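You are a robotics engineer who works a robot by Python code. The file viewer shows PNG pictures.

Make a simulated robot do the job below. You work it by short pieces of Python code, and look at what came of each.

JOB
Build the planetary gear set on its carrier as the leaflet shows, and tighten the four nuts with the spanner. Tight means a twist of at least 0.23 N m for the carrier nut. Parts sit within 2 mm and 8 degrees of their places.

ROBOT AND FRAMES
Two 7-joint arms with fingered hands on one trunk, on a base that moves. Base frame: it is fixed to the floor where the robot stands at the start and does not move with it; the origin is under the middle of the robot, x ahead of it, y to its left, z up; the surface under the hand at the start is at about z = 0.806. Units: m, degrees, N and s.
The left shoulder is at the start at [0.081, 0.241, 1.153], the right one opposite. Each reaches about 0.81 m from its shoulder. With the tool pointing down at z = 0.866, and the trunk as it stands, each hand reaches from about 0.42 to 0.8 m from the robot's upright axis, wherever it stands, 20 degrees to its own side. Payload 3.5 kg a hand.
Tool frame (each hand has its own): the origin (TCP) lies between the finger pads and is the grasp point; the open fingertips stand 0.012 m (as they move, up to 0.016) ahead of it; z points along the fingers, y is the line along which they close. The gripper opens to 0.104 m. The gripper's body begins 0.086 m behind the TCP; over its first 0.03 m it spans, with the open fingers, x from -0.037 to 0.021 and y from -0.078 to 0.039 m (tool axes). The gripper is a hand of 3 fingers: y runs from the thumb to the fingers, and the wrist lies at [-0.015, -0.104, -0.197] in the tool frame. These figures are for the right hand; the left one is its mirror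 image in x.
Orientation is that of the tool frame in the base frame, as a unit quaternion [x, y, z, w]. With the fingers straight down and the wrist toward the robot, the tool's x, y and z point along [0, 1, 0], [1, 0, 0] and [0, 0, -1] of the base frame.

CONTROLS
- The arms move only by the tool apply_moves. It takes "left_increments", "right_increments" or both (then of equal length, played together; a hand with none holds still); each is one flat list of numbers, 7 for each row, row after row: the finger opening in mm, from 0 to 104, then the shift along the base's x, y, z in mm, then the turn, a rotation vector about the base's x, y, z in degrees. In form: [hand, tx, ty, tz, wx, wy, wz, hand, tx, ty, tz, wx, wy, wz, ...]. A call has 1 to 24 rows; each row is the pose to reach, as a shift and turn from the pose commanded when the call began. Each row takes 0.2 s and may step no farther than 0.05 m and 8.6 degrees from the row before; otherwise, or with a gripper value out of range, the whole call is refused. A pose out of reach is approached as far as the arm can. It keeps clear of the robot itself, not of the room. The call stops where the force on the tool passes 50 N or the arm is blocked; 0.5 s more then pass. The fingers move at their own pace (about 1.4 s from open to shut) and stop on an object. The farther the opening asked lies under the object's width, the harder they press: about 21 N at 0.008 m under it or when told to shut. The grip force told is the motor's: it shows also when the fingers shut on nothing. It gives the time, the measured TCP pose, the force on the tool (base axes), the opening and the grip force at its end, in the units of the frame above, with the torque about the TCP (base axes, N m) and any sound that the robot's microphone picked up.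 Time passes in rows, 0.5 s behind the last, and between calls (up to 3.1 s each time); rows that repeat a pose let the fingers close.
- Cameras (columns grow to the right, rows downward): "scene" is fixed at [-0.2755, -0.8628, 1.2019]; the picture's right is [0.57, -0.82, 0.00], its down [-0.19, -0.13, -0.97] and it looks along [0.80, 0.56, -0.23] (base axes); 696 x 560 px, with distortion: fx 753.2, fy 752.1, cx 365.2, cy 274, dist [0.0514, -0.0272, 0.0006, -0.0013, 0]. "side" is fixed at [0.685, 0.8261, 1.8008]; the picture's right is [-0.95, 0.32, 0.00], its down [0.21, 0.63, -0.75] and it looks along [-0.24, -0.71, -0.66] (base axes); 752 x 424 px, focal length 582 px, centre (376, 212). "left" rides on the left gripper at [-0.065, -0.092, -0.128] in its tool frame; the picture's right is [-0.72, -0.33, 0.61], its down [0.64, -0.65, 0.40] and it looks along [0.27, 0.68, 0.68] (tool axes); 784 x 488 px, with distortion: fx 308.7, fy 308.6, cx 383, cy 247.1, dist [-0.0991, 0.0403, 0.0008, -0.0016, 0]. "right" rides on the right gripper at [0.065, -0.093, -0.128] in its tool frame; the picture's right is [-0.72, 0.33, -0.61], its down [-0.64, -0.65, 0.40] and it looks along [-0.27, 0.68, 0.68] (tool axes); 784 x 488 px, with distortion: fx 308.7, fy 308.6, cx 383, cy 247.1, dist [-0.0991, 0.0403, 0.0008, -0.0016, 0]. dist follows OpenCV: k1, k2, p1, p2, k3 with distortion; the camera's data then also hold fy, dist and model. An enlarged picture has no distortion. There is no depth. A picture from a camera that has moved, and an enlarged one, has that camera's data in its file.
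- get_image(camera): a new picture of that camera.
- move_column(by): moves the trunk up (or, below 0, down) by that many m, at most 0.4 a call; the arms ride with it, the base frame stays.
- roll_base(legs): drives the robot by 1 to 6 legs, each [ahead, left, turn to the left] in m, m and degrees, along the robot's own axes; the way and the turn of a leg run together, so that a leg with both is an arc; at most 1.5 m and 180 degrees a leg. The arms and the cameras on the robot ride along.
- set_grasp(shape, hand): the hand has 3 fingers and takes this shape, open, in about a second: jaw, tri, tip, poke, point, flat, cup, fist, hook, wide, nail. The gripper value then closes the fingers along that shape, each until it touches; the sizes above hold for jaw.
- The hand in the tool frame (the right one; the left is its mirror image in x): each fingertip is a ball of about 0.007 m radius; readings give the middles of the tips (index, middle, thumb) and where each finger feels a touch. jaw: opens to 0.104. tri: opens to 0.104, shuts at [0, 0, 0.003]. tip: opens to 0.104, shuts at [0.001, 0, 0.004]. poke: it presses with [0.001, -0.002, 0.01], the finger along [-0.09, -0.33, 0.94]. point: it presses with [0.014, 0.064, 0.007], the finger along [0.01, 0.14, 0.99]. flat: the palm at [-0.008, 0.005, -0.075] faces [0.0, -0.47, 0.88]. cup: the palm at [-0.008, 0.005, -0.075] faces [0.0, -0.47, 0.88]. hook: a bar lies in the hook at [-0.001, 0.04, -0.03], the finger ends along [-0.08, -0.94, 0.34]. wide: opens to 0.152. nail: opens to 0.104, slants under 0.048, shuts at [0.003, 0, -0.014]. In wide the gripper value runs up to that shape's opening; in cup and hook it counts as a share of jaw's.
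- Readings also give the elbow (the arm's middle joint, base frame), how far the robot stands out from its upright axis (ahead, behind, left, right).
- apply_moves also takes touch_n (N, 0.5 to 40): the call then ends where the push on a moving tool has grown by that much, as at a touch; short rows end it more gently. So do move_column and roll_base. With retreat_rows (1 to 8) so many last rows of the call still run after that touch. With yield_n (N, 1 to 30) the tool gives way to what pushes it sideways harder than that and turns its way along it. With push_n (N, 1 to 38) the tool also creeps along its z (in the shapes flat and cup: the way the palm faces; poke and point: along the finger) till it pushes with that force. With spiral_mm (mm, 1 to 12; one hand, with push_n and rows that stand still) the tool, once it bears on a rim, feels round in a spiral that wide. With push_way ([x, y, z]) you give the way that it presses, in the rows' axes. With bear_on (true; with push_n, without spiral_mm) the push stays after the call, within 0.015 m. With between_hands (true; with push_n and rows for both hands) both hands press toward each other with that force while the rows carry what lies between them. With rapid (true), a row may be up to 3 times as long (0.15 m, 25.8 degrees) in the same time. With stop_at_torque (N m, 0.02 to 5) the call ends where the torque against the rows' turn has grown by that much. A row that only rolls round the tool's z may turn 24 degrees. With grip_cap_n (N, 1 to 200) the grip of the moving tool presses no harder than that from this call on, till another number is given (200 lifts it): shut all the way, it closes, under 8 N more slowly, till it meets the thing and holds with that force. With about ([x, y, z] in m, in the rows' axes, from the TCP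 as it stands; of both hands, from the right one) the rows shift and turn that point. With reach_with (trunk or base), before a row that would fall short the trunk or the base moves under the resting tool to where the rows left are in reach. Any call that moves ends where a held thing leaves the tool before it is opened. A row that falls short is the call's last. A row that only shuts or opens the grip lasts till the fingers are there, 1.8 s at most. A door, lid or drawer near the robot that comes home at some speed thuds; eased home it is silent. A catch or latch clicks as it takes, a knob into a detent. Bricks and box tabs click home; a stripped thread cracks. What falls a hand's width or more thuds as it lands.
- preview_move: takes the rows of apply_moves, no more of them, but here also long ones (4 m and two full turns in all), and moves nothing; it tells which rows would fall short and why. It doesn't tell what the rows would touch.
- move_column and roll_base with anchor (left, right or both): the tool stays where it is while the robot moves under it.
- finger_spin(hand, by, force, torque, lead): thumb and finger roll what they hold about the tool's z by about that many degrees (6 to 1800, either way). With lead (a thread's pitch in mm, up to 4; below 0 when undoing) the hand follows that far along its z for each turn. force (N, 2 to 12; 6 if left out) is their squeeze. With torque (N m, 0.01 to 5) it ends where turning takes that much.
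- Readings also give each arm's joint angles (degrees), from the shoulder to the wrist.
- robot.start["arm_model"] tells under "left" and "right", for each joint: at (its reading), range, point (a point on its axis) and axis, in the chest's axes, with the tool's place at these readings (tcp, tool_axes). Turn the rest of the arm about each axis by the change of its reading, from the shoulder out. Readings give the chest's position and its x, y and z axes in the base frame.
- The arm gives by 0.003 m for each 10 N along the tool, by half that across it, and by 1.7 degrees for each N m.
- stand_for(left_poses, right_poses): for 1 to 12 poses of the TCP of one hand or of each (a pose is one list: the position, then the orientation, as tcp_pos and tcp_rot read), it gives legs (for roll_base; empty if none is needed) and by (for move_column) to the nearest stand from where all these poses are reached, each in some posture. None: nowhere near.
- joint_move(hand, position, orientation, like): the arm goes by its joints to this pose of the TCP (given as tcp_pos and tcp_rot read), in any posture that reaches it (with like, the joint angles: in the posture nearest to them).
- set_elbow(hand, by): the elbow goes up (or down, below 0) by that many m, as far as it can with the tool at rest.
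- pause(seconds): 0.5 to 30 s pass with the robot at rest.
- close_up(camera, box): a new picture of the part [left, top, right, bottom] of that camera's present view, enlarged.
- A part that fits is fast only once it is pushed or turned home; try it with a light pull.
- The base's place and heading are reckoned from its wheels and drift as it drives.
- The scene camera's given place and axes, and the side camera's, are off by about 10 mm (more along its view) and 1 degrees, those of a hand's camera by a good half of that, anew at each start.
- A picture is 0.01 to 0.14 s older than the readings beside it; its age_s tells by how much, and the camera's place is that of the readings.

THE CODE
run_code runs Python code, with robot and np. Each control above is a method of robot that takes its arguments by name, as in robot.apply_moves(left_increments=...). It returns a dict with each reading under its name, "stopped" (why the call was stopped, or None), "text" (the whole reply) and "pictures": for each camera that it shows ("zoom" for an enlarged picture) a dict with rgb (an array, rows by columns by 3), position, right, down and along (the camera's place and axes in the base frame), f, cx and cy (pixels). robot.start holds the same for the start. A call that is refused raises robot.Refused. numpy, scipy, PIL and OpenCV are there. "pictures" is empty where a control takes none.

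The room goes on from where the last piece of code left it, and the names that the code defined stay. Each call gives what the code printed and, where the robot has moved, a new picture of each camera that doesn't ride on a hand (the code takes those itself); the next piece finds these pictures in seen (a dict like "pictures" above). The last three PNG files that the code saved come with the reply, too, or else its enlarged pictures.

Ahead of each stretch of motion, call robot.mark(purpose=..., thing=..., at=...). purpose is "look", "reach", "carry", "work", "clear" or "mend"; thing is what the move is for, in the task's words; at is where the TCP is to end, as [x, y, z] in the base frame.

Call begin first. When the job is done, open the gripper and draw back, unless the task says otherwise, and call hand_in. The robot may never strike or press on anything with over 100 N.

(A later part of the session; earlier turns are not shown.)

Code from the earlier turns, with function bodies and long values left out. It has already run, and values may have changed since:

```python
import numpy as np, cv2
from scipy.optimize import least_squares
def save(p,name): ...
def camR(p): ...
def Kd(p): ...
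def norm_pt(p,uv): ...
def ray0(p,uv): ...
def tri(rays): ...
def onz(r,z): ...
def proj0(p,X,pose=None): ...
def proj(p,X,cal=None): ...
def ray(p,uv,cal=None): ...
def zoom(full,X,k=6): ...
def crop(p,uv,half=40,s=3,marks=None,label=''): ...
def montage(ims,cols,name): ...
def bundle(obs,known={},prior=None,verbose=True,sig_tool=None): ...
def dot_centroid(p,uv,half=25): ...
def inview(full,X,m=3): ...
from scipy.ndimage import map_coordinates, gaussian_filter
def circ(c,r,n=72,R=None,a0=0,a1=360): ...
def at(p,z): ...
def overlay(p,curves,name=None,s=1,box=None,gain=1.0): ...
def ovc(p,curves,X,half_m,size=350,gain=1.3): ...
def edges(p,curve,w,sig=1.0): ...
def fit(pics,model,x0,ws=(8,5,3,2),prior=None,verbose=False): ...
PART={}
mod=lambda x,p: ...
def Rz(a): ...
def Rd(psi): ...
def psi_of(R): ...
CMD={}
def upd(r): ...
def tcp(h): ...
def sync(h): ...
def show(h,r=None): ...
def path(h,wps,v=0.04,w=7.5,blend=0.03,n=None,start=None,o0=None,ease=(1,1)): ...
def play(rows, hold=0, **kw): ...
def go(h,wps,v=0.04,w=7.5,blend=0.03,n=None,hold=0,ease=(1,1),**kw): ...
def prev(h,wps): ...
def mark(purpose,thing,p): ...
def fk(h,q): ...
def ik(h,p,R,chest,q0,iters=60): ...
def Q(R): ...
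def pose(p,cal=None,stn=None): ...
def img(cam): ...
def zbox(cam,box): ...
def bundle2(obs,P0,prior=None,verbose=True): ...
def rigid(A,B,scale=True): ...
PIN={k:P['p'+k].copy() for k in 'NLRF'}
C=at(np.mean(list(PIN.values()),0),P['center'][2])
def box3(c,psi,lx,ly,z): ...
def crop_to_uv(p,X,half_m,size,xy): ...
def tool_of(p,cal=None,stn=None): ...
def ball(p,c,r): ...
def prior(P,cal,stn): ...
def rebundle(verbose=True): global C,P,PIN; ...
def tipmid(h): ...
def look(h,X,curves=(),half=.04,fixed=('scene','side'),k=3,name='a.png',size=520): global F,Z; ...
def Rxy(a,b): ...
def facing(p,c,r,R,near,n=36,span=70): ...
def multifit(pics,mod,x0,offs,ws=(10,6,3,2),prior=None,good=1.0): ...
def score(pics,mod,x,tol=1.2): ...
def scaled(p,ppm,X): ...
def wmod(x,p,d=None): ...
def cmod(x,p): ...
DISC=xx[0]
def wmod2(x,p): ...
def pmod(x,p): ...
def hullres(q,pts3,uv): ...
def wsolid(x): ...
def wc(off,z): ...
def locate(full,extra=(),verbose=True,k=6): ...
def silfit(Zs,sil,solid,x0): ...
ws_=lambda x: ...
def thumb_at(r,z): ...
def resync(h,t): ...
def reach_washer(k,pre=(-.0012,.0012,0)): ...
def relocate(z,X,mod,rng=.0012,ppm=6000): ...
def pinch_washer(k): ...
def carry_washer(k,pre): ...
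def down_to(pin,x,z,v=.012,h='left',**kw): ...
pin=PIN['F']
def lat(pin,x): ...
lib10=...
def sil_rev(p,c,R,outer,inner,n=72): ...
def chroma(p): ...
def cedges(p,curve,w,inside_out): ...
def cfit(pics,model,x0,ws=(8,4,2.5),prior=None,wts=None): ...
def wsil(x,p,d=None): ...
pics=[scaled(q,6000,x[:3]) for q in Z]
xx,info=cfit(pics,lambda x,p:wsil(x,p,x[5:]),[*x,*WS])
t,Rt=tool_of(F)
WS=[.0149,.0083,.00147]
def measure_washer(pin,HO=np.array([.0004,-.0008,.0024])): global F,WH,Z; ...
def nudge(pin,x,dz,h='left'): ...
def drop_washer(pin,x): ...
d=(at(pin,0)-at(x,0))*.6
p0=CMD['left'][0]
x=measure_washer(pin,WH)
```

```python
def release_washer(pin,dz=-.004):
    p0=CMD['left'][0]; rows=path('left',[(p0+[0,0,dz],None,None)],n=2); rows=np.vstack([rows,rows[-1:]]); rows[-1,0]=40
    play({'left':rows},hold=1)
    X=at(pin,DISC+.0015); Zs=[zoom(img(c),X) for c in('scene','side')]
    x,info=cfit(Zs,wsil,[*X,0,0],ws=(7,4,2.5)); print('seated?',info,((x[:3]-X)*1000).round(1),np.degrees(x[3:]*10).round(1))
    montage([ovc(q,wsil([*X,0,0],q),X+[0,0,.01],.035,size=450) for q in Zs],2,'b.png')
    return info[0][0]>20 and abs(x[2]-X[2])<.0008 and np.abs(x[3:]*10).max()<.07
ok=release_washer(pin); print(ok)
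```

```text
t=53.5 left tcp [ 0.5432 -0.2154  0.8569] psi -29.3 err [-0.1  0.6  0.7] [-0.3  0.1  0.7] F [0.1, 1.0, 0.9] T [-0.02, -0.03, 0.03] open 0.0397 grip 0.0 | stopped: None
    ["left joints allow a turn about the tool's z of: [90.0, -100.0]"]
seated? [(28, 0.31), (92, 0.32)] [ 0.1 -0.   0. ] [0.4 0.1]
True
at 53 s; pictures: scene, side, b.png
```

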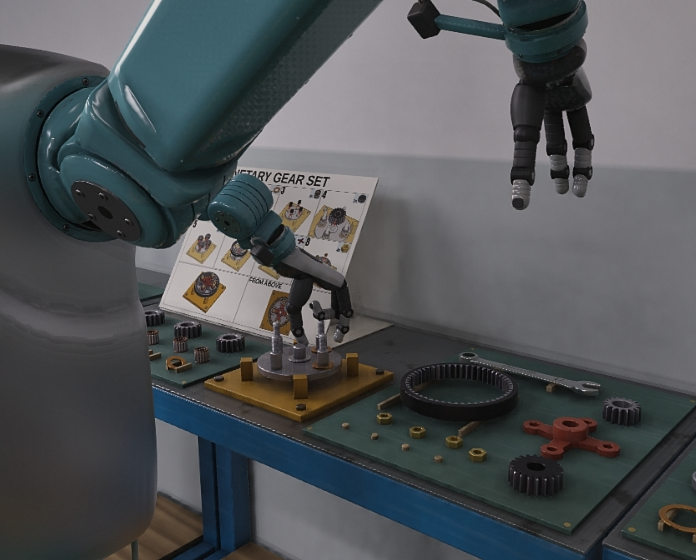

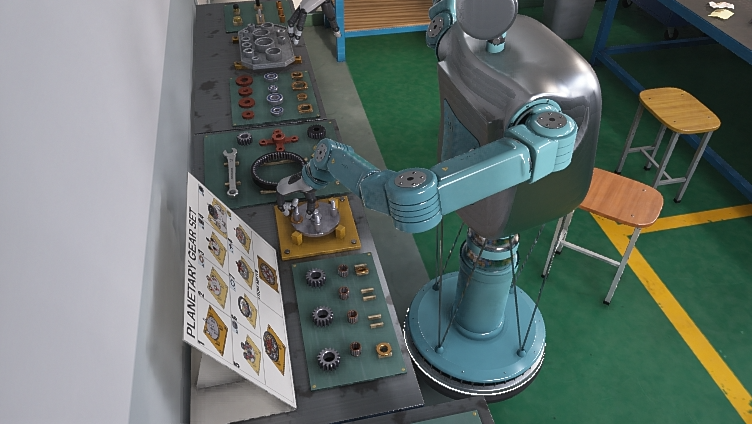

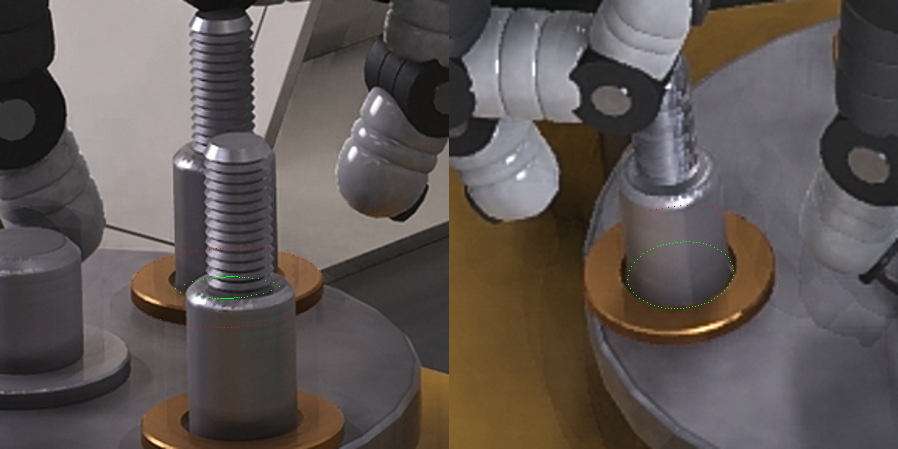

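```python
reach_washer('w4',pre=(.0005,-.0005,-.0005))
r=pinch_washer('w4')
if abs(r['left_mean force'][2])<2 and r['left_finger_force']>2:
    pin=PIN['N']; x=carry_washer('N',np.array([-.0012,.0008,0.0005]))
```

```text
t=57.3 left tcp [0.4565 0.1898 0.8204] psi -4.6 err [ 1.6  0.6 -0.7] [0.1 0.2 0.4] F [-0.1, -0.7, 0.5] T [-0.02, -0.02, -0.01] open 0.0395 grip 0.1 | stopped: None
    ["left joints allow a turn about the tool's z of: [10.0, -130.0]"]
loc ['dL_nl'] maxres 0.0 stn [ 0.1 -0.1 -0. ] [-0. -0. -0.] tool [0.455  0.1909 0.8203] minus cmd [ 0.1  1.6 -0.8] [-0.19  0.21  0.34]
[0.0005 0.001  0.0001]
 part seen at [0.1 0.1] score 0.61
 tool [0.4549 0.1908 0.8204] minus cmd [-0.1 -0.1  0. ]
t=59.3 left tcp [0.4556 0.1878 0.8186] psi -4.6 err [ 0.8 -1.9  1. ] [0.  0.  0.4] F [0.6, 0.3, 2.0] T [0.0, -0.04, -0.01] open 0.025 grip 4.3 | stopped: None
    ["left joints allow a turn about the tool's z of: [10.0, -130.0]"]
[[-0.0003, 0.0204, 0.0037], [0.0074, -0.0029, -0.055], [-0.0001, -0.0211, 0.0035]] [[-0.0012, 0.0176, 0.0081], None, [0.0008, -0.0148, 0.0037]] [0.81, -0.32, 2.32]
at 59 s; pictures: scene, side, a.png
```

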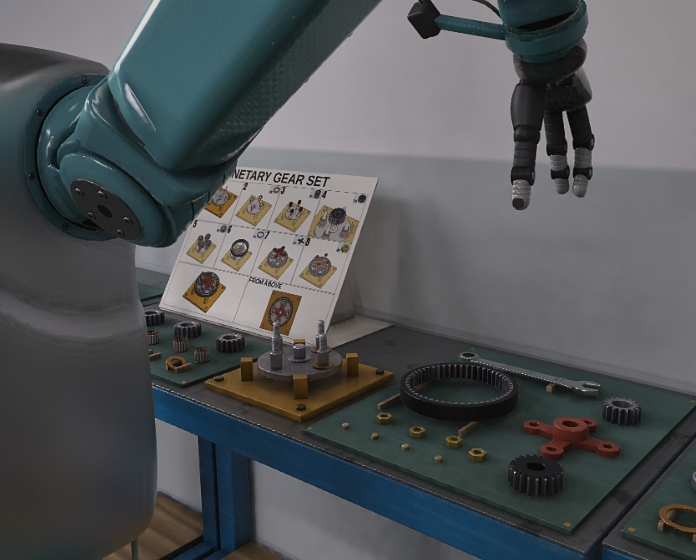

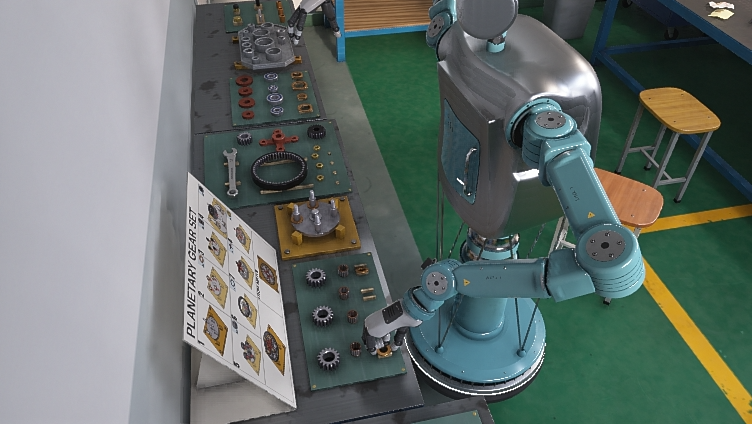

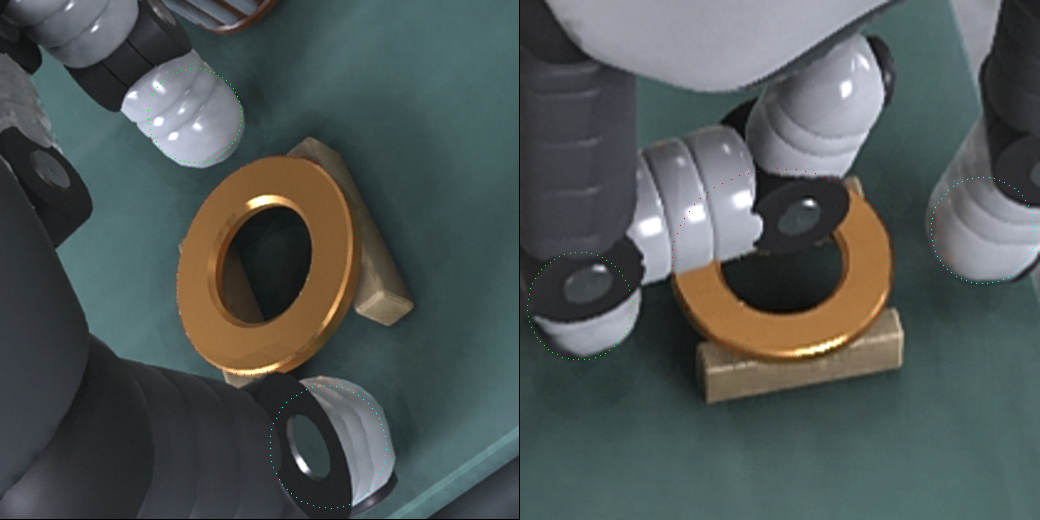

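```python
pin=PIN['N']; x=carry_washer('N',np.array([-.0012,.0008,0.0005]))
if np.abs(x[3:]*10).max()<.12 and np.linalg.norm(lat(pin,x)[:2])<4:
    down_to(pin+[-.0006,-.0006,0],x,.8625,v=.01)
    x=measure_washer(pin,WH)
```

```text
t=62.9 left tcp [ 0.4535 -0.2116  0.8929] psi -29.5 err [-0.1 -3.8 -0.4] [-0.1 -0.1  0.5] F [-0.2, 0.0, 0.0] T [0.0, 0.0, -0.01] open 0.0248 grip 2.8 | stopped: None
    ["left joints allow a turn about the tool's z of: [210.0, -120.0]"]
loc ['dL_fr', 'dR_nl', 'R'] maxres 2.1 stn [-0.6 -0.6 -0.5] [-0.08 -0.09 -0.02] tool [ 0.4524 -0.2101  0.8926] minus cmd [-1.2 -2.4 -0.7] [-0.13  0.06  0.51]
[(118, 0.27), (115, 0.19), (83, 0.26)] in tool [ 1.3 -0.3  2.6] tilt [-0.4  1.1] pin minus part [ 1.2   1.27 -8.18] z 0.89
t=64.3 left tcp [ 0.4544 -0.2099  0.8669] psi -29.5 err [ 1.4 -0.4  1.8] [-0.1 -0.1  0.5] F [-0.7, -0.7, 0.4] T [0.02, 0.02, 0.03] open 0.0261 grip 2.7 | stopped: None
    ["left joints allow a turn about the tool's z of: [40.0, -120.0]"]
loc ['dL_fr', 'dR_nl', 'N', 'R'] maxres 2.0 stn [-0.  -0.9 -0.6] [-0.05  0.01  0.04] tool [ 0.4542 -0.209   0.8665] minus cmd [1.2 0.5 1.4] [-0.23 -0.04  0.51]
[(81, 0.45), (86, 0.19), (75, 0.57)] in tool [ 0.9 -0.6  2.3] tilt [-0.7  1.6] pin minus part [-0.16  0.33 17.59] z 0.8642
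at 64 s; pictures: scene, side, a.png
```

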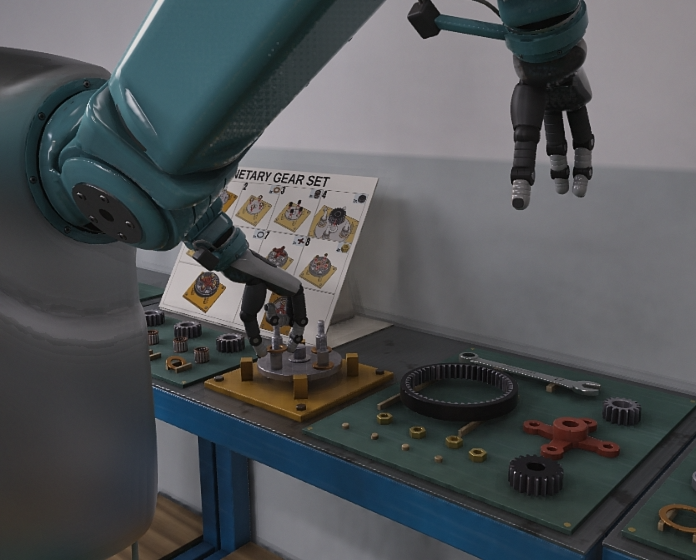

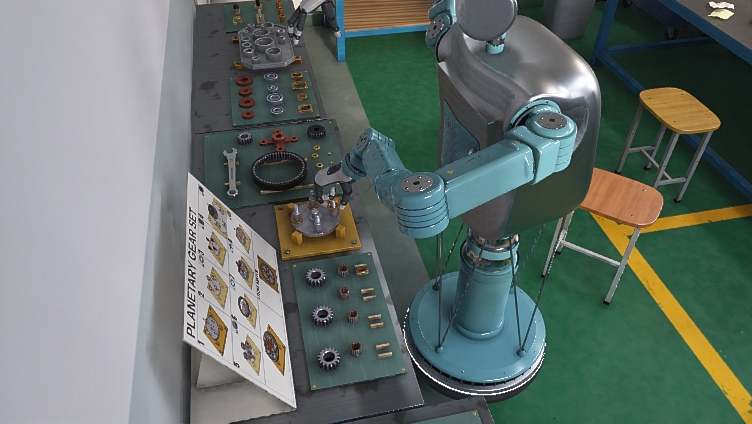

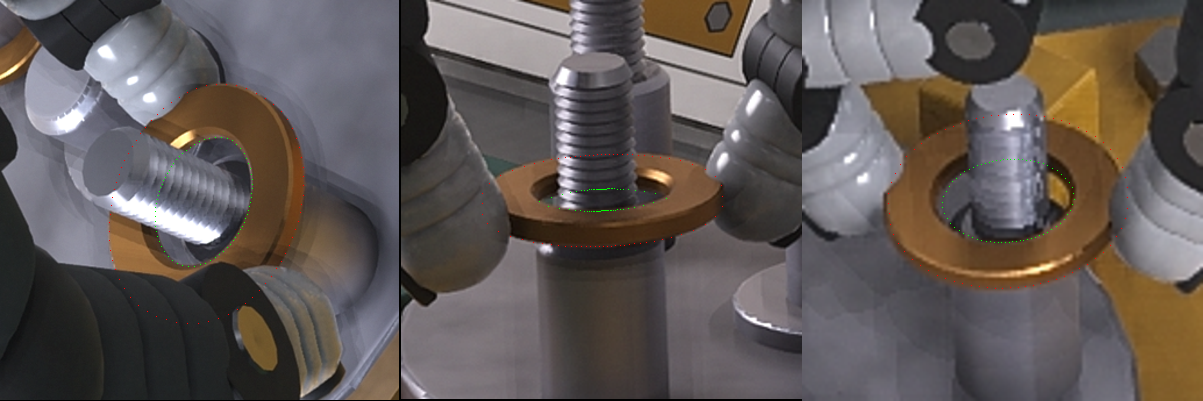

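```python
def ease_on(pin,x,z=.8545):
    d=(at(pin,0)-at(x,0))*.7; p0=CMD['left'][0]
    return go('left',[(p0+d+[0,0,-.0008],None,None),(p0+d+[0,0,z-x[2]],None,None)],v=.002,blend=.0004)
r=ease_on(pin,x)
x=measure_washer(pin,WH)
if not r['stopped'] and x[2]<.8575 and np.abs(x[3:]*10).max()<.2:
    p0=CMD['left'][0]; go('left',[(p0,None,40)],n=1,hold=1)
    def seated(pin):
        X=at(pin,DISC+.0015); Zs=[zoom(img(c),X) for c in('scene','side')]
        x,info=cfit(Zs,wsil,[*X,0,0],ws=(7,4,2.5)); print('seated?',info,((x[:3]-X)*1000).round(1),np.degrees(x[3:]*10).round(1))
        montage([ovc(q,wsil([*X,0,0],q),X+[0,0,.01],.035,size=450) for q in Zs],2,'b.png')
    seated(pin)
```

```text
t=66.4 left tcp [ 0.4551 -0.2091  0.8558] psi -29.5 err [ 1.  -0.4 -1. ] [-0.1 -0.1  0.5] F [0.1, -0.3, 0.0] T [0.0, 0.01, -0.02] open 0.0192 grip 2.7 | stopped: None
    ["left joints allow a turn about the tool's z of: [40.0, -120.0]"]
loc ['dL_fr', 'dR_nl', 'N', 'R'] maxres 2.4 stn [-0.7 -1.  -0.7] [-0.12 -0.07  0.1 ] tool [ 0.4545 -0.2088  0.8563] minus cmd [ 0.5 -0.1 -0.5] [-0.15  0.01  0.54]
[(10, 0.86), (0, None), (87, 0.23)] in tool [-4.5 -0.6 -1.5] tilt [-1.2 27.8] pin minus part [ 2.14  4.88 23.99] z 0.8578
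at 66 s; pictures: scene, side, a.png
```

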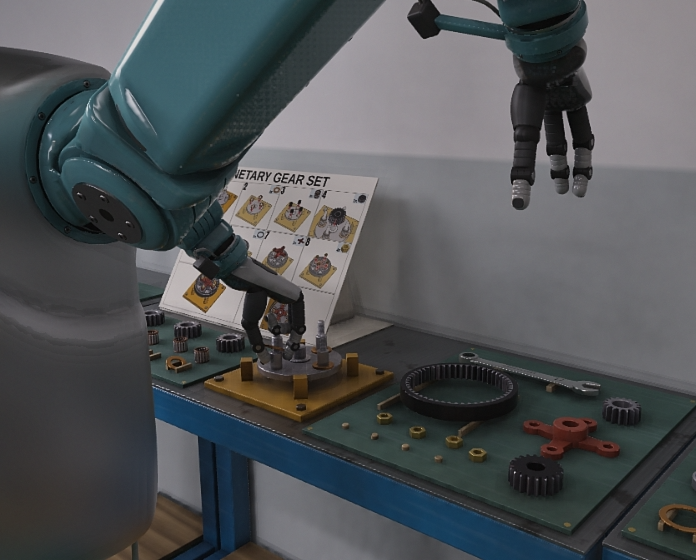

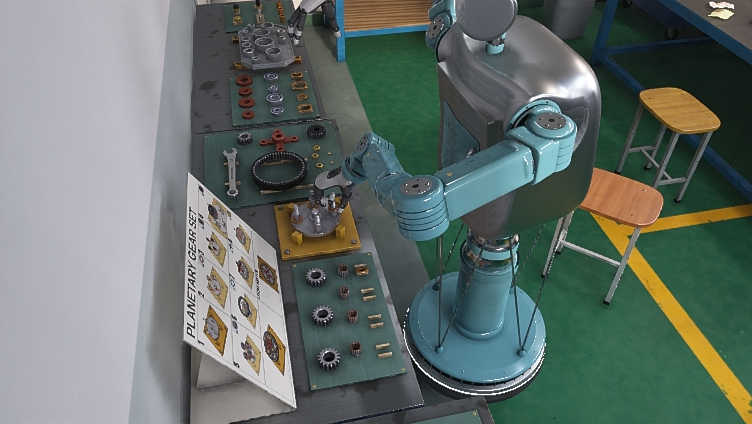

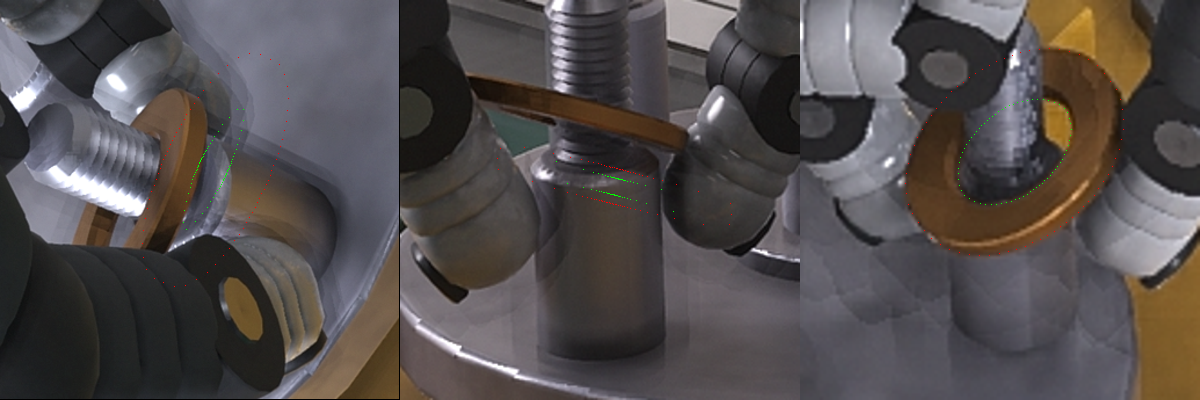

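```python
mark('mend','washer on the near pin',CMD['left'][0])
p0=CMD['left'][0]; go('left',[(p0,None,40)],n=1,hold=1)
def hanging(pin):
    global F,Z
    F=img('left'); t,Rt=locate(F); resync('left',t); X=at(pin,.855)
    Z=[zoom(F,X,3)]+[zoom(img(c),X) for c in('scene','side')]; pics=[scaled(q,4000,X) for q in Z]
    # coarse search on the colour masks
    ms=[]
    for q in pics:
        d,c1,c2=chroma(q); ms.append(((c1>.17)&(c2>.085)).astype(np.float32))
    cand=[]
    hyp=[(at(pin,DISC+.0015),0,0),(at(pin,.8618),0,0)]+[(at(pin,z)+.0013*np.array([np.cos(a),np.sin(a),0])*(th>20),th,a) for a in np.radians(np.arange(0,360,10)) for th,z in((36,.8577),(28,.8585))]
    for c,th,a in hyp:
        rv=np.radians(th)*np.array([-np.sin(a),np.cos(a)]); R=Rxy(*rv); pts=np.vstack([circ(c,r,48,R) for r in(.0105,.0135)])
        s=sum(map_coordinates(m,proj(q,pts)[:,::-1].T,order=1).mean() for m,q in zip(ms,pics)); cand.append((s,[*c,*(rv/10)]))
    cand.sort(key=lambda a:-a[0])
    x,info=cfit(pics,wsil,cand[0][1],ws=(8,5,3,2.5))
    n=Rxy(x[3]*10,x[4]*10)[:,2]; az=np.degrees(np.arctan2(n[1],n[0])); th=np.degrees(np.arccos(n[2]))
    print(round(cand[0][0],2),info,((x[:3]-at(pin,0))*1000).round(1),'tilt %.1f low azimuth %.0f'%(th,az))
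    tips=t+F['tips']@Rt.T
    montage([ovc(q,wsil(x,q)+[ball(q,t_,.007) for t_ in tips[[0,2]]],X,.035,size=450) for q in Z],3,'a.png'); return x,th,az
x,th,az=hanging(pin)
```

```text
t=67.5 left tcp [ 0.4551 -0.209   0.8559] psi -29.5 err [ 0.6 -0.2 -0.4] [-0.1 -0.1  0.5] F [0.6, 0.8, 0.1] T [-0.02, 0.03, 0.01] open 0.0416 grip 0.2 | stopped: None
    ["left joints allow a turn about the tool's z of: [40.0, -120.0]"]
loc ['dL_fr', 'dR_nl', 'N', 'R'] maxres 2.0 stn [-0.7 -1.  -0.8] [-0.14 -0.08  0.09] tool [ 0.4545 -0.2088  0.8565] minus cmd [-0.   0.1  0.1] [-0.17 -0.01  0.53]
2.04 [(75, 0.23), (39, 0.19), (95, 0.51)] [  0.6   1.1 857.6] tilt 35.8 low azimuth 59
at 68 s; pictures: scene, side, a.png
```

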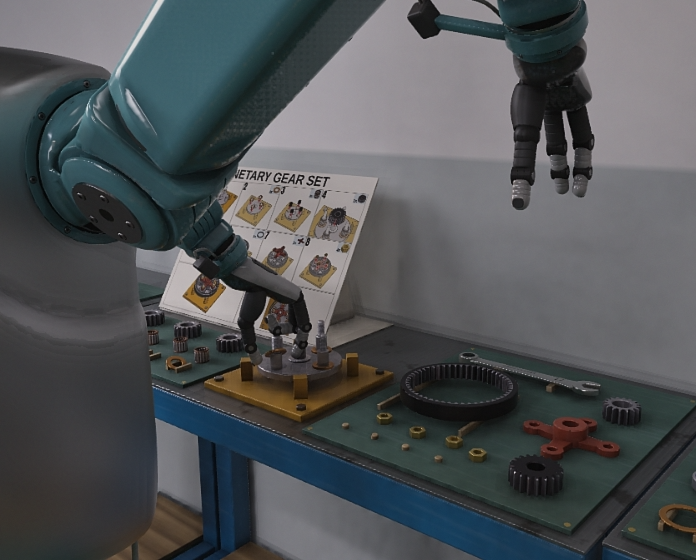

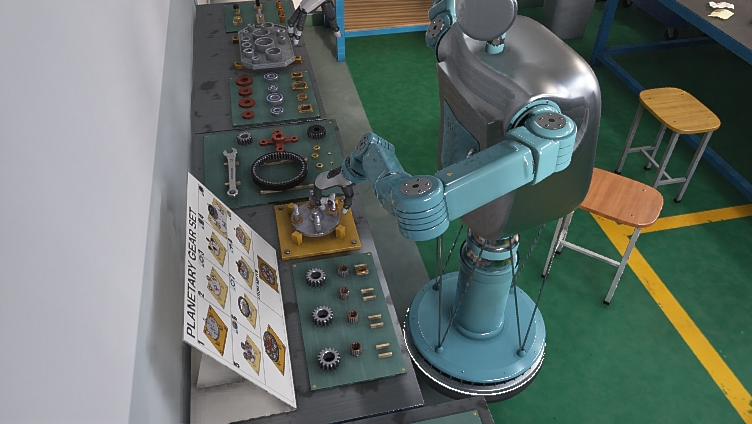

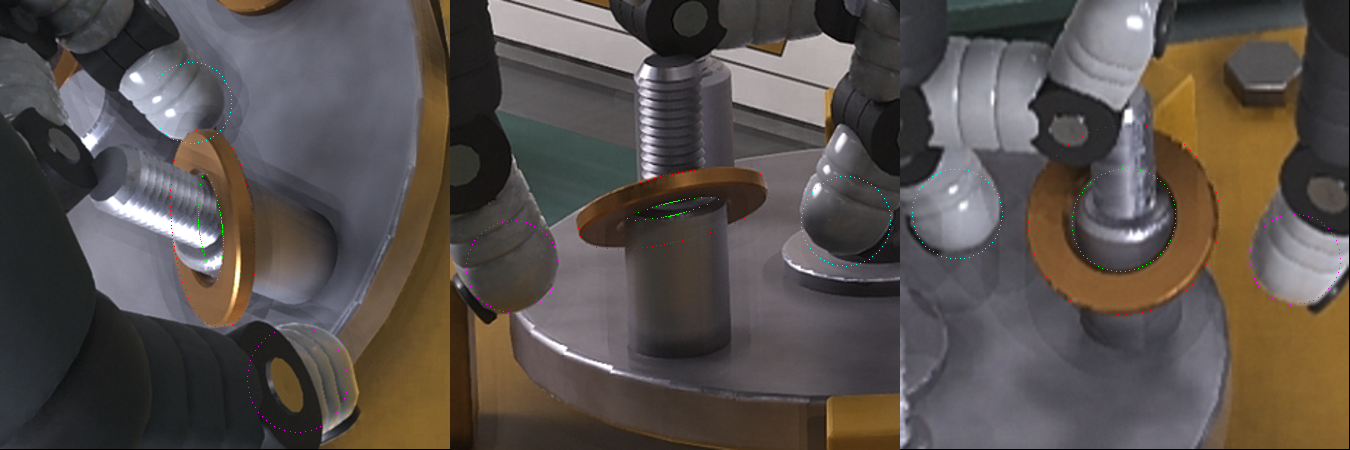

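```python
def pol(r,a,z,c): return at(c,z)+r*np.array([np.cos(np.radians(a)),np.sin(np.radians(a)),0])
IX=np.array([0,.0250,.004])
def index_at(r,a,z,psi,o=34): return (pol(r,a,z,pin)-Rd(psi+.5)@IX,psi,o)
print(prev('left',[index_at(.024,59,.8447,20)[:2]])['text'].split('\n')[0])
r=go('left',[index_at(.0235,-15,.8535,-18),index_at(.024,25,.853,10),index_at(.0245,55,.846,20),index_at(.0215,59,.8447,20)],v=.012,blend=.005)
x,th,az=hanging(pin); t,Rt=tool_of(F); tips=t+F['tips']@Rt.T; d=tips[0]-at(pin,0); print(F['tips'][0],d,np.hypot(*d[:2]),np.degrees(np.arctan2(d[1],d[0])),r.get('left_touch'))
```

```text
every row is in reach
t=69.8 left tcp [ 0.441  -0.1971  0.85  ] psi 20.5 err [-0.7  0.8  1.3] [0.  0.4 0.5] F [-0.1, -0.8, -0.4] T [-0.03, 0.0, -0.03] open 0.0365 grip 0.2 | stopped: None
    ["left joints allow a turn about the tool's z of: [90.0, -60.0]"]
loc ['dL_nr', 'dR_nl', 'N', 'R'] maxres 2.4 stn [-0.3  0.3  0.3] [-0.03 -0.01  0.03] tool [ 0.4405 -0.1968  0.8487] minus cmd [-1.1  1.1  0. ] [-0.09  0.36  0.51]
1.55 [(80, 0.24), (71, 0.19), (7, 0.79)] [ -0.5   0.5 857.8] tilt 29.1 low azimuth 92
[0.     0.0243 0.0042] [0.0093 0.0193 0.8444] 0.021399352606770547 64.30882052011924 None
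at 70 s; pictures: scene, side, a.png
```

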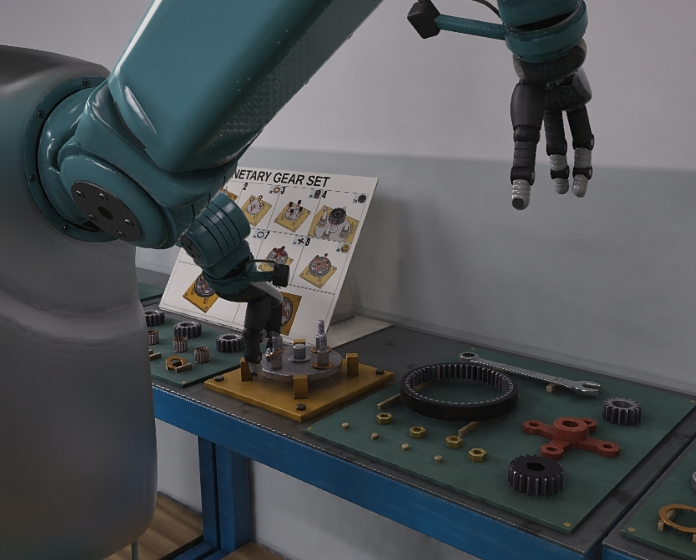

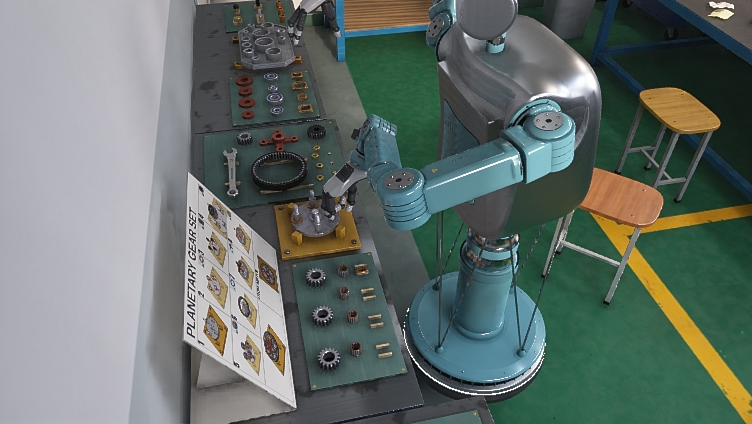

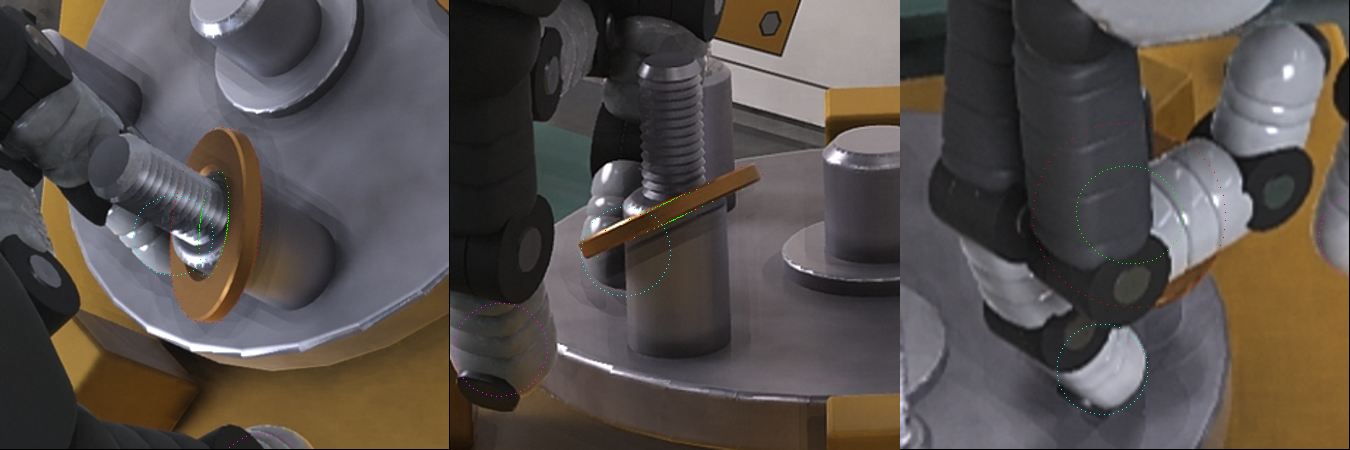

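```python
IX=np.array([0,.0243,.0042])
print(prev('left',[index_at(.024,92,.8447,60)[:2]])['text'].split('\n')[0])
r=go('left',[index_at(.026,64,.8449,22),index_at(.026,90,.8449,58),index_at(.0235,92,.8447,60)],v=.012,blend=.002)
def idx_report():
    t,Rt=tool_of(F); tips=t+F['tips']@Rt.T; d=tips[0]-at(pin,0); print(F['tips'][0],d,'r',np.hypot(*d[:2]),'az',np.degrees(np.arctan2(d[1],d[0])),r.get('left_touch')); return tips[0]
x,th,az=hanging(pin); ix=idx_report()
```

```text
every row is in reach
t=72.1 left tcp [ 0.4439 -0.2052  0.8489] psi 60.5 err [2.7 0.  0. ] [0.  0.  0.5] F [0.2, 0.0, 0.6] T [-0.01, 0.01, -0.06] open 0.0365 grip 0.1 | stopped: None
    ["left joints allow a turn about the tool's z of: [130.0, -30.0]"]
loc ['dL_fr', 'N', 'L', 'R', 'F'] maxres 1.6 stn [-0.1  0.4 -0.4] [ 0.11 -0.12 -0.02] tool [ 0.4423 -0.2045  0.8481] minus cmd [ 1.   0.8 -0.8] [-0.04 -0.07  0.42]
0.61 [(32, 0.15), (4, 0.16), (9, 0.12)] [ -0.1   1.  857.4] tilt 28.2 low azimuth 91
[0.     0.0243 0.0042] [0.0003 0.0242 0.8439] r 0.02423200739869426 az 89.4045306569102 None
at 72 s; pictures: scene, side, a.png
```

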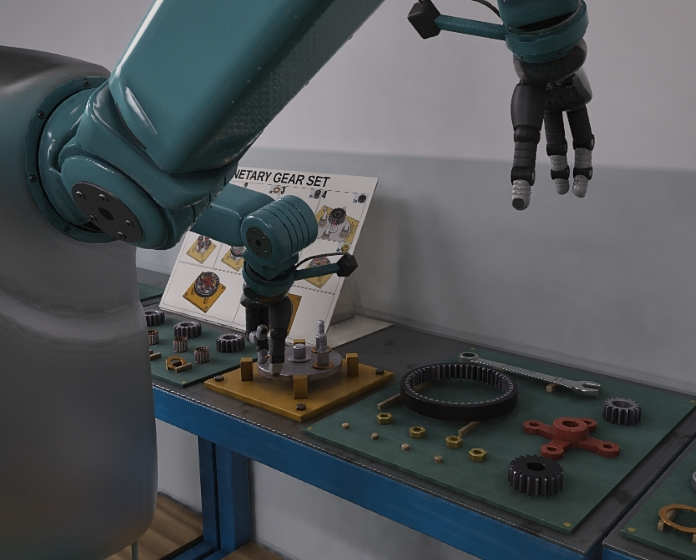

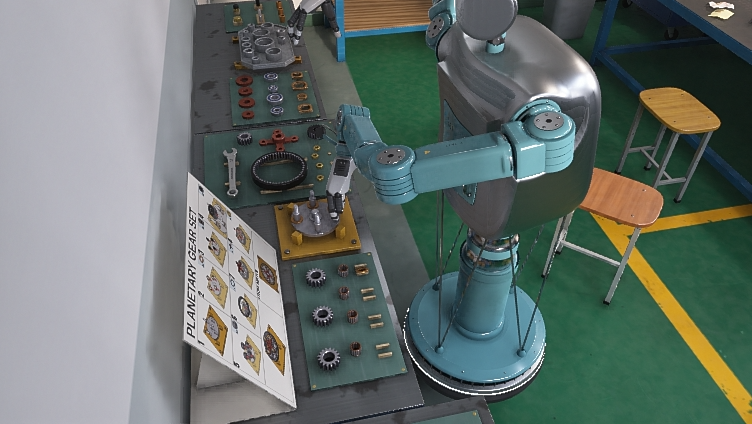

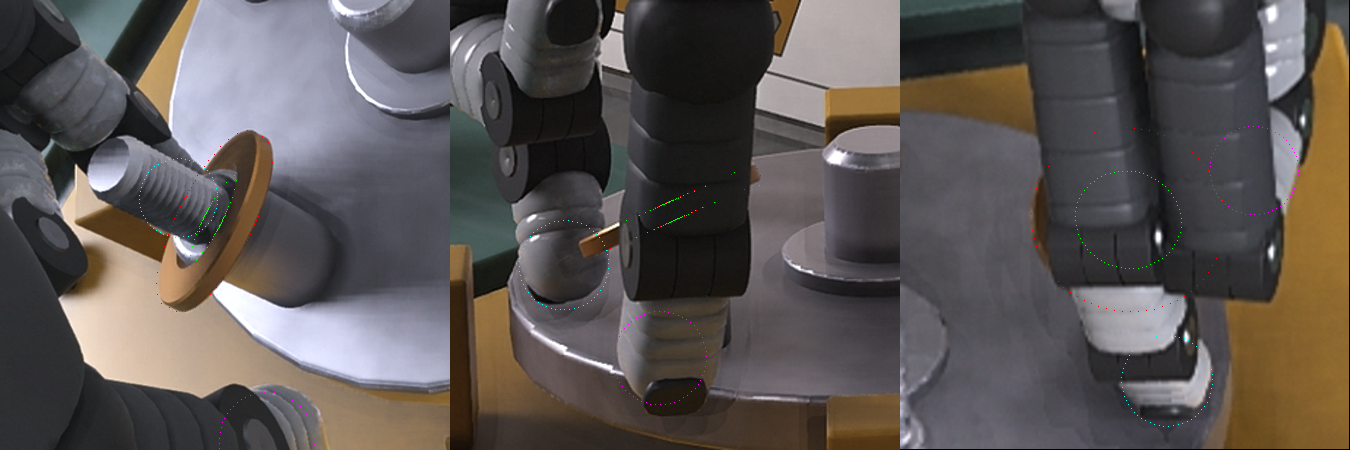

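```python
p0=CMD['left'][0].copy()
def via(r_,z): return (p0+pol(r_,az,z,pin)-ix,None,None)
r=go('left',[via(.0193,.8462),via(.0194,.850),via(.0200,.8542)],v=.002,blend=.001)
x,th,az2=hanging(pin); ix=idx_report()
```

```text
t=74.6 left tcp [ 0.4425 -0.2096  0.8587] psi 60.3 err [ 1.  -0.9  0.3] [-0.1  0.   0.3] F [-0.3, 1.0, -0.6] T [-0.02, 0.0, -0.01] open 0.0323 grip 0.1 | stopped: None
    ["left joints allow a turn about the tool's z of: [130.0, -30.0]"]
loc ['dL_fr', 'N', 'L', 'R', 'F'] maxres 1.2 stn [-0.1  0.2 -1. ] [-0.02 -0.12  0.03] tool [ 0.4414 -0.209   0.8583] minus cmd [-0.1 -0.3 -0.1] [-0.07 -0.06  0.37]
1.15 [(91, 0.72), (36, 0.52), (17, 0.26)] [ -0.1  -0.  854.4] tilt 15.2 low azimuth -104
[0.0013 0.0257 0.0048] [-0.001   0.0216  0.8535] r 0.021598658557634053 az 92.67693313141925 [[-0.0023, 0.0209, 0.002], None, None]
at 75 s; pictures: scene, side, a.png
```

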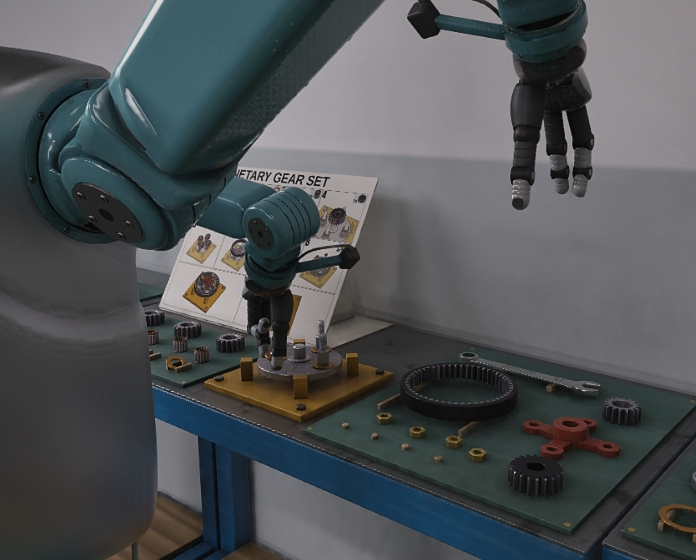

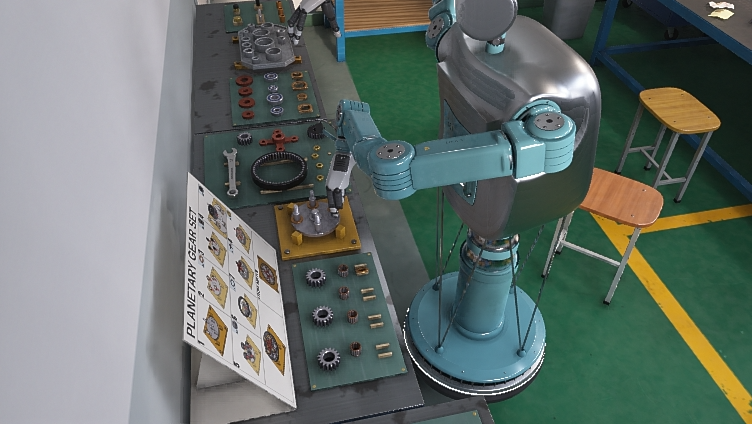

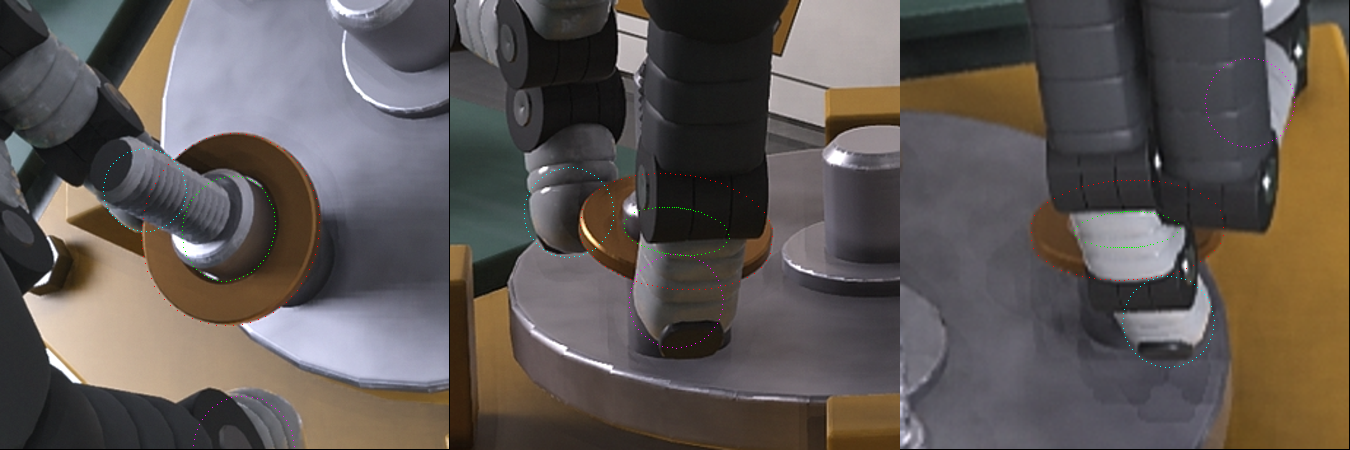

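```python
p0=CMD['left'][0].copy(); u=pol(1,az,0,[0,0,0])
mark('clear','washer on the near pin',p0+u*.005)
r=go('left',[(p0+u*.0005+[0,0,-.005],None,None),(p0+u*.005+[0,0,-.005],None,None)],v=.003,blend=.001,hold=1)
x,th,az2=hanging(pin); ix=idx_report()
```

```text
t=76.3 left tcp [ 0.4421 -0.2065  0.8542] psi 60.3 err [ 0.8 -2.5  0.9] [-0.  -0.1  0.3] F [0.4, -0.7, 0.4] T [-0.01, 0.0, 0.01] open 0.0344 grip 0.0 | stopped: None
    ["left joints allow a turn about the tool's z of: [130.0, -20.0]"]
loc ['dL_fr', 'N', 'L', 'R', 'F'] maxres 1.2 stn [ 0.1  0.8 -0.9] [ 0.02 -0.16 -0.01] tool [ 0.4413 -0.2054  0.8537] minus cmd [-0.  -1.4  0.4] [-0.04 -0.06  0.35]
1.62 [(51, 0.63), (39, 0.54), (36, 0.48)] [  0.3   0.3 839.5] tilt 8.7 low azimuth -116
[-0.0001  0.0241  0.0043] [-0.0007  0.0231  0.8494] r 0.023111985974989622 az 91.77049707176377 None
at 76 s; pictures: scene, side, a.png
```

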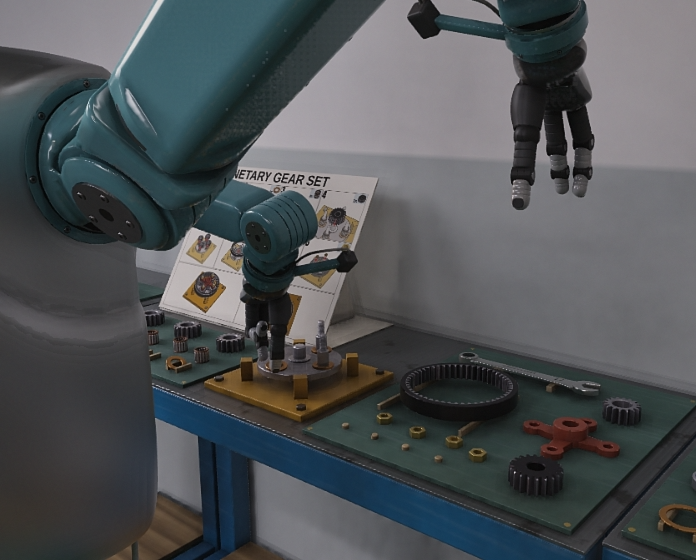

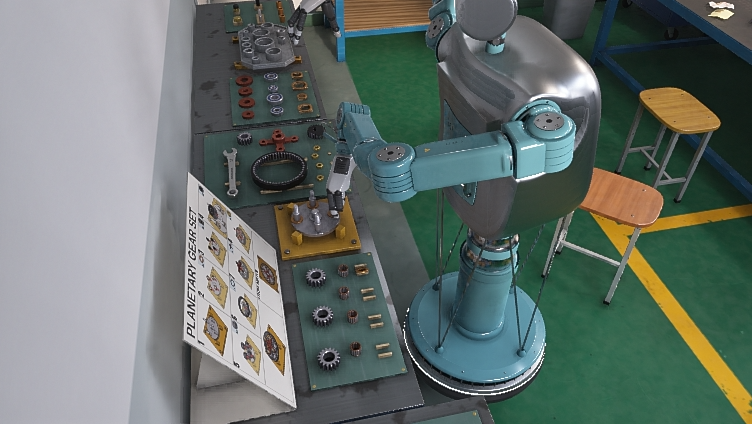

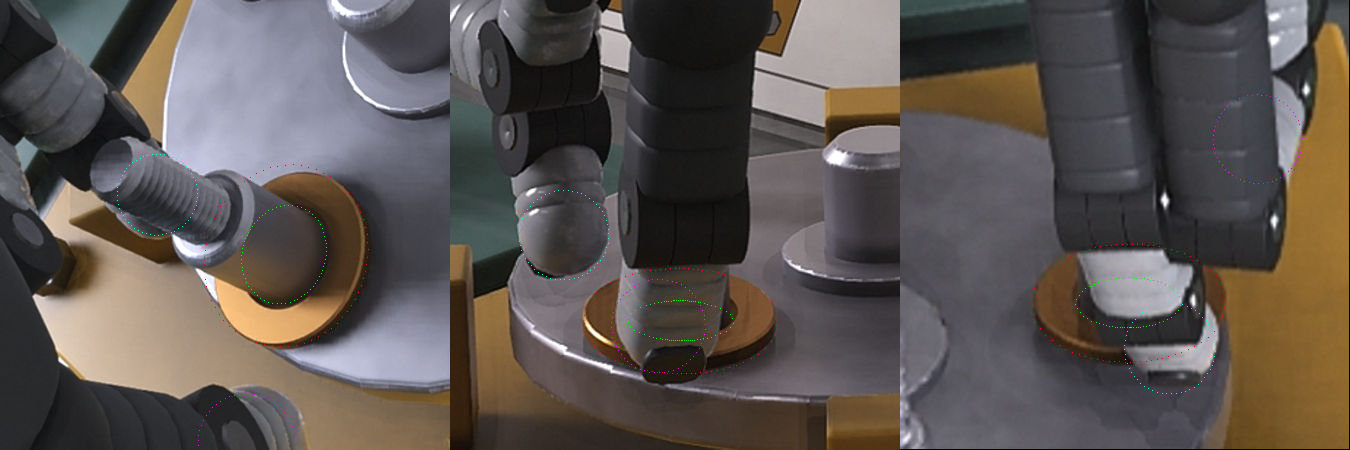

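```python
b1=PART['b1'][:3]; TMB=np.array([0,-.0007,.0036]); psi=45
g=at(b1,.8215)-Rd(psi)@TMB; p0=CMD['left'][0]
print(prev('left',[(at(p0,.91),60),(at(g,.91),psi),(g,psi)])['text'].split('\n')[0])
mark('mend','bearing that blocks the leaning washer',g)
go('left',[(at(p0,.912),None,34),(at(g,.912),psi,34),(g+[0,0,.004],psi,34)],blend=.04)
t,Rt,tips=look('left',b1,[circ(b1,.011)],fixed=('scene','side'),half=.04); print(tips[[0,2]].mean(0)-b1); resync('left',t)
for k in 'NRF':
    X=at(PIN[k],DISC+.0015); Zs=[zoom(img(c),X) for c in('scene','side')]
    x_,info=cfit(Zs,wsil,[*X,0,0],ws=(7,4,2.5)); print(k,info,((x_[:3]-X)*1000).round(1),np.degrees(x_[3:]*10).round(1))
save(zoom(img('scene'),C,5),'b.png')
```

```text
every row is in reach
t=78.9 left tcp [ 0.4766 -0.0392  0.832 ] psi 45.7 err [ 0.4 -1.5  2.9] [-0.3 -0.   0.7] F [-0.3, -0.2, -0.4] T [-0.02, -0.02, 0.01] open 0.0349 grip 0.1 | stopped: None
    ["left joints allow a turn about the tool's z of: [90.0, -50.0]"]
loc ['dL_fr', 'L'] maxres 0.1 stn [-0.4  0.5 -0.6] [ 0.   -0.04 -0.05] tool [ 0.4755 -0.0379  0.8307] minus cmd [-0.7 -0.2  1.6] [-0.33  0.05  0.51]
[-0.0009  0.0004  0.0015]
N [(85, 0.15), (87, 0.37)] [-0.3 -0.1  0.2] [-0.2  0.1]
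R [(84, 0.17), (92, 0.4)] [-0.3  0.   0. ] [0.  0.2]
F [(27, 0.17), (93, 0.48)] [ 0.1 -0.1 -0. ] [0.4 0.2]
at 79 s; pictures: scene, side, a.png, b.png
```

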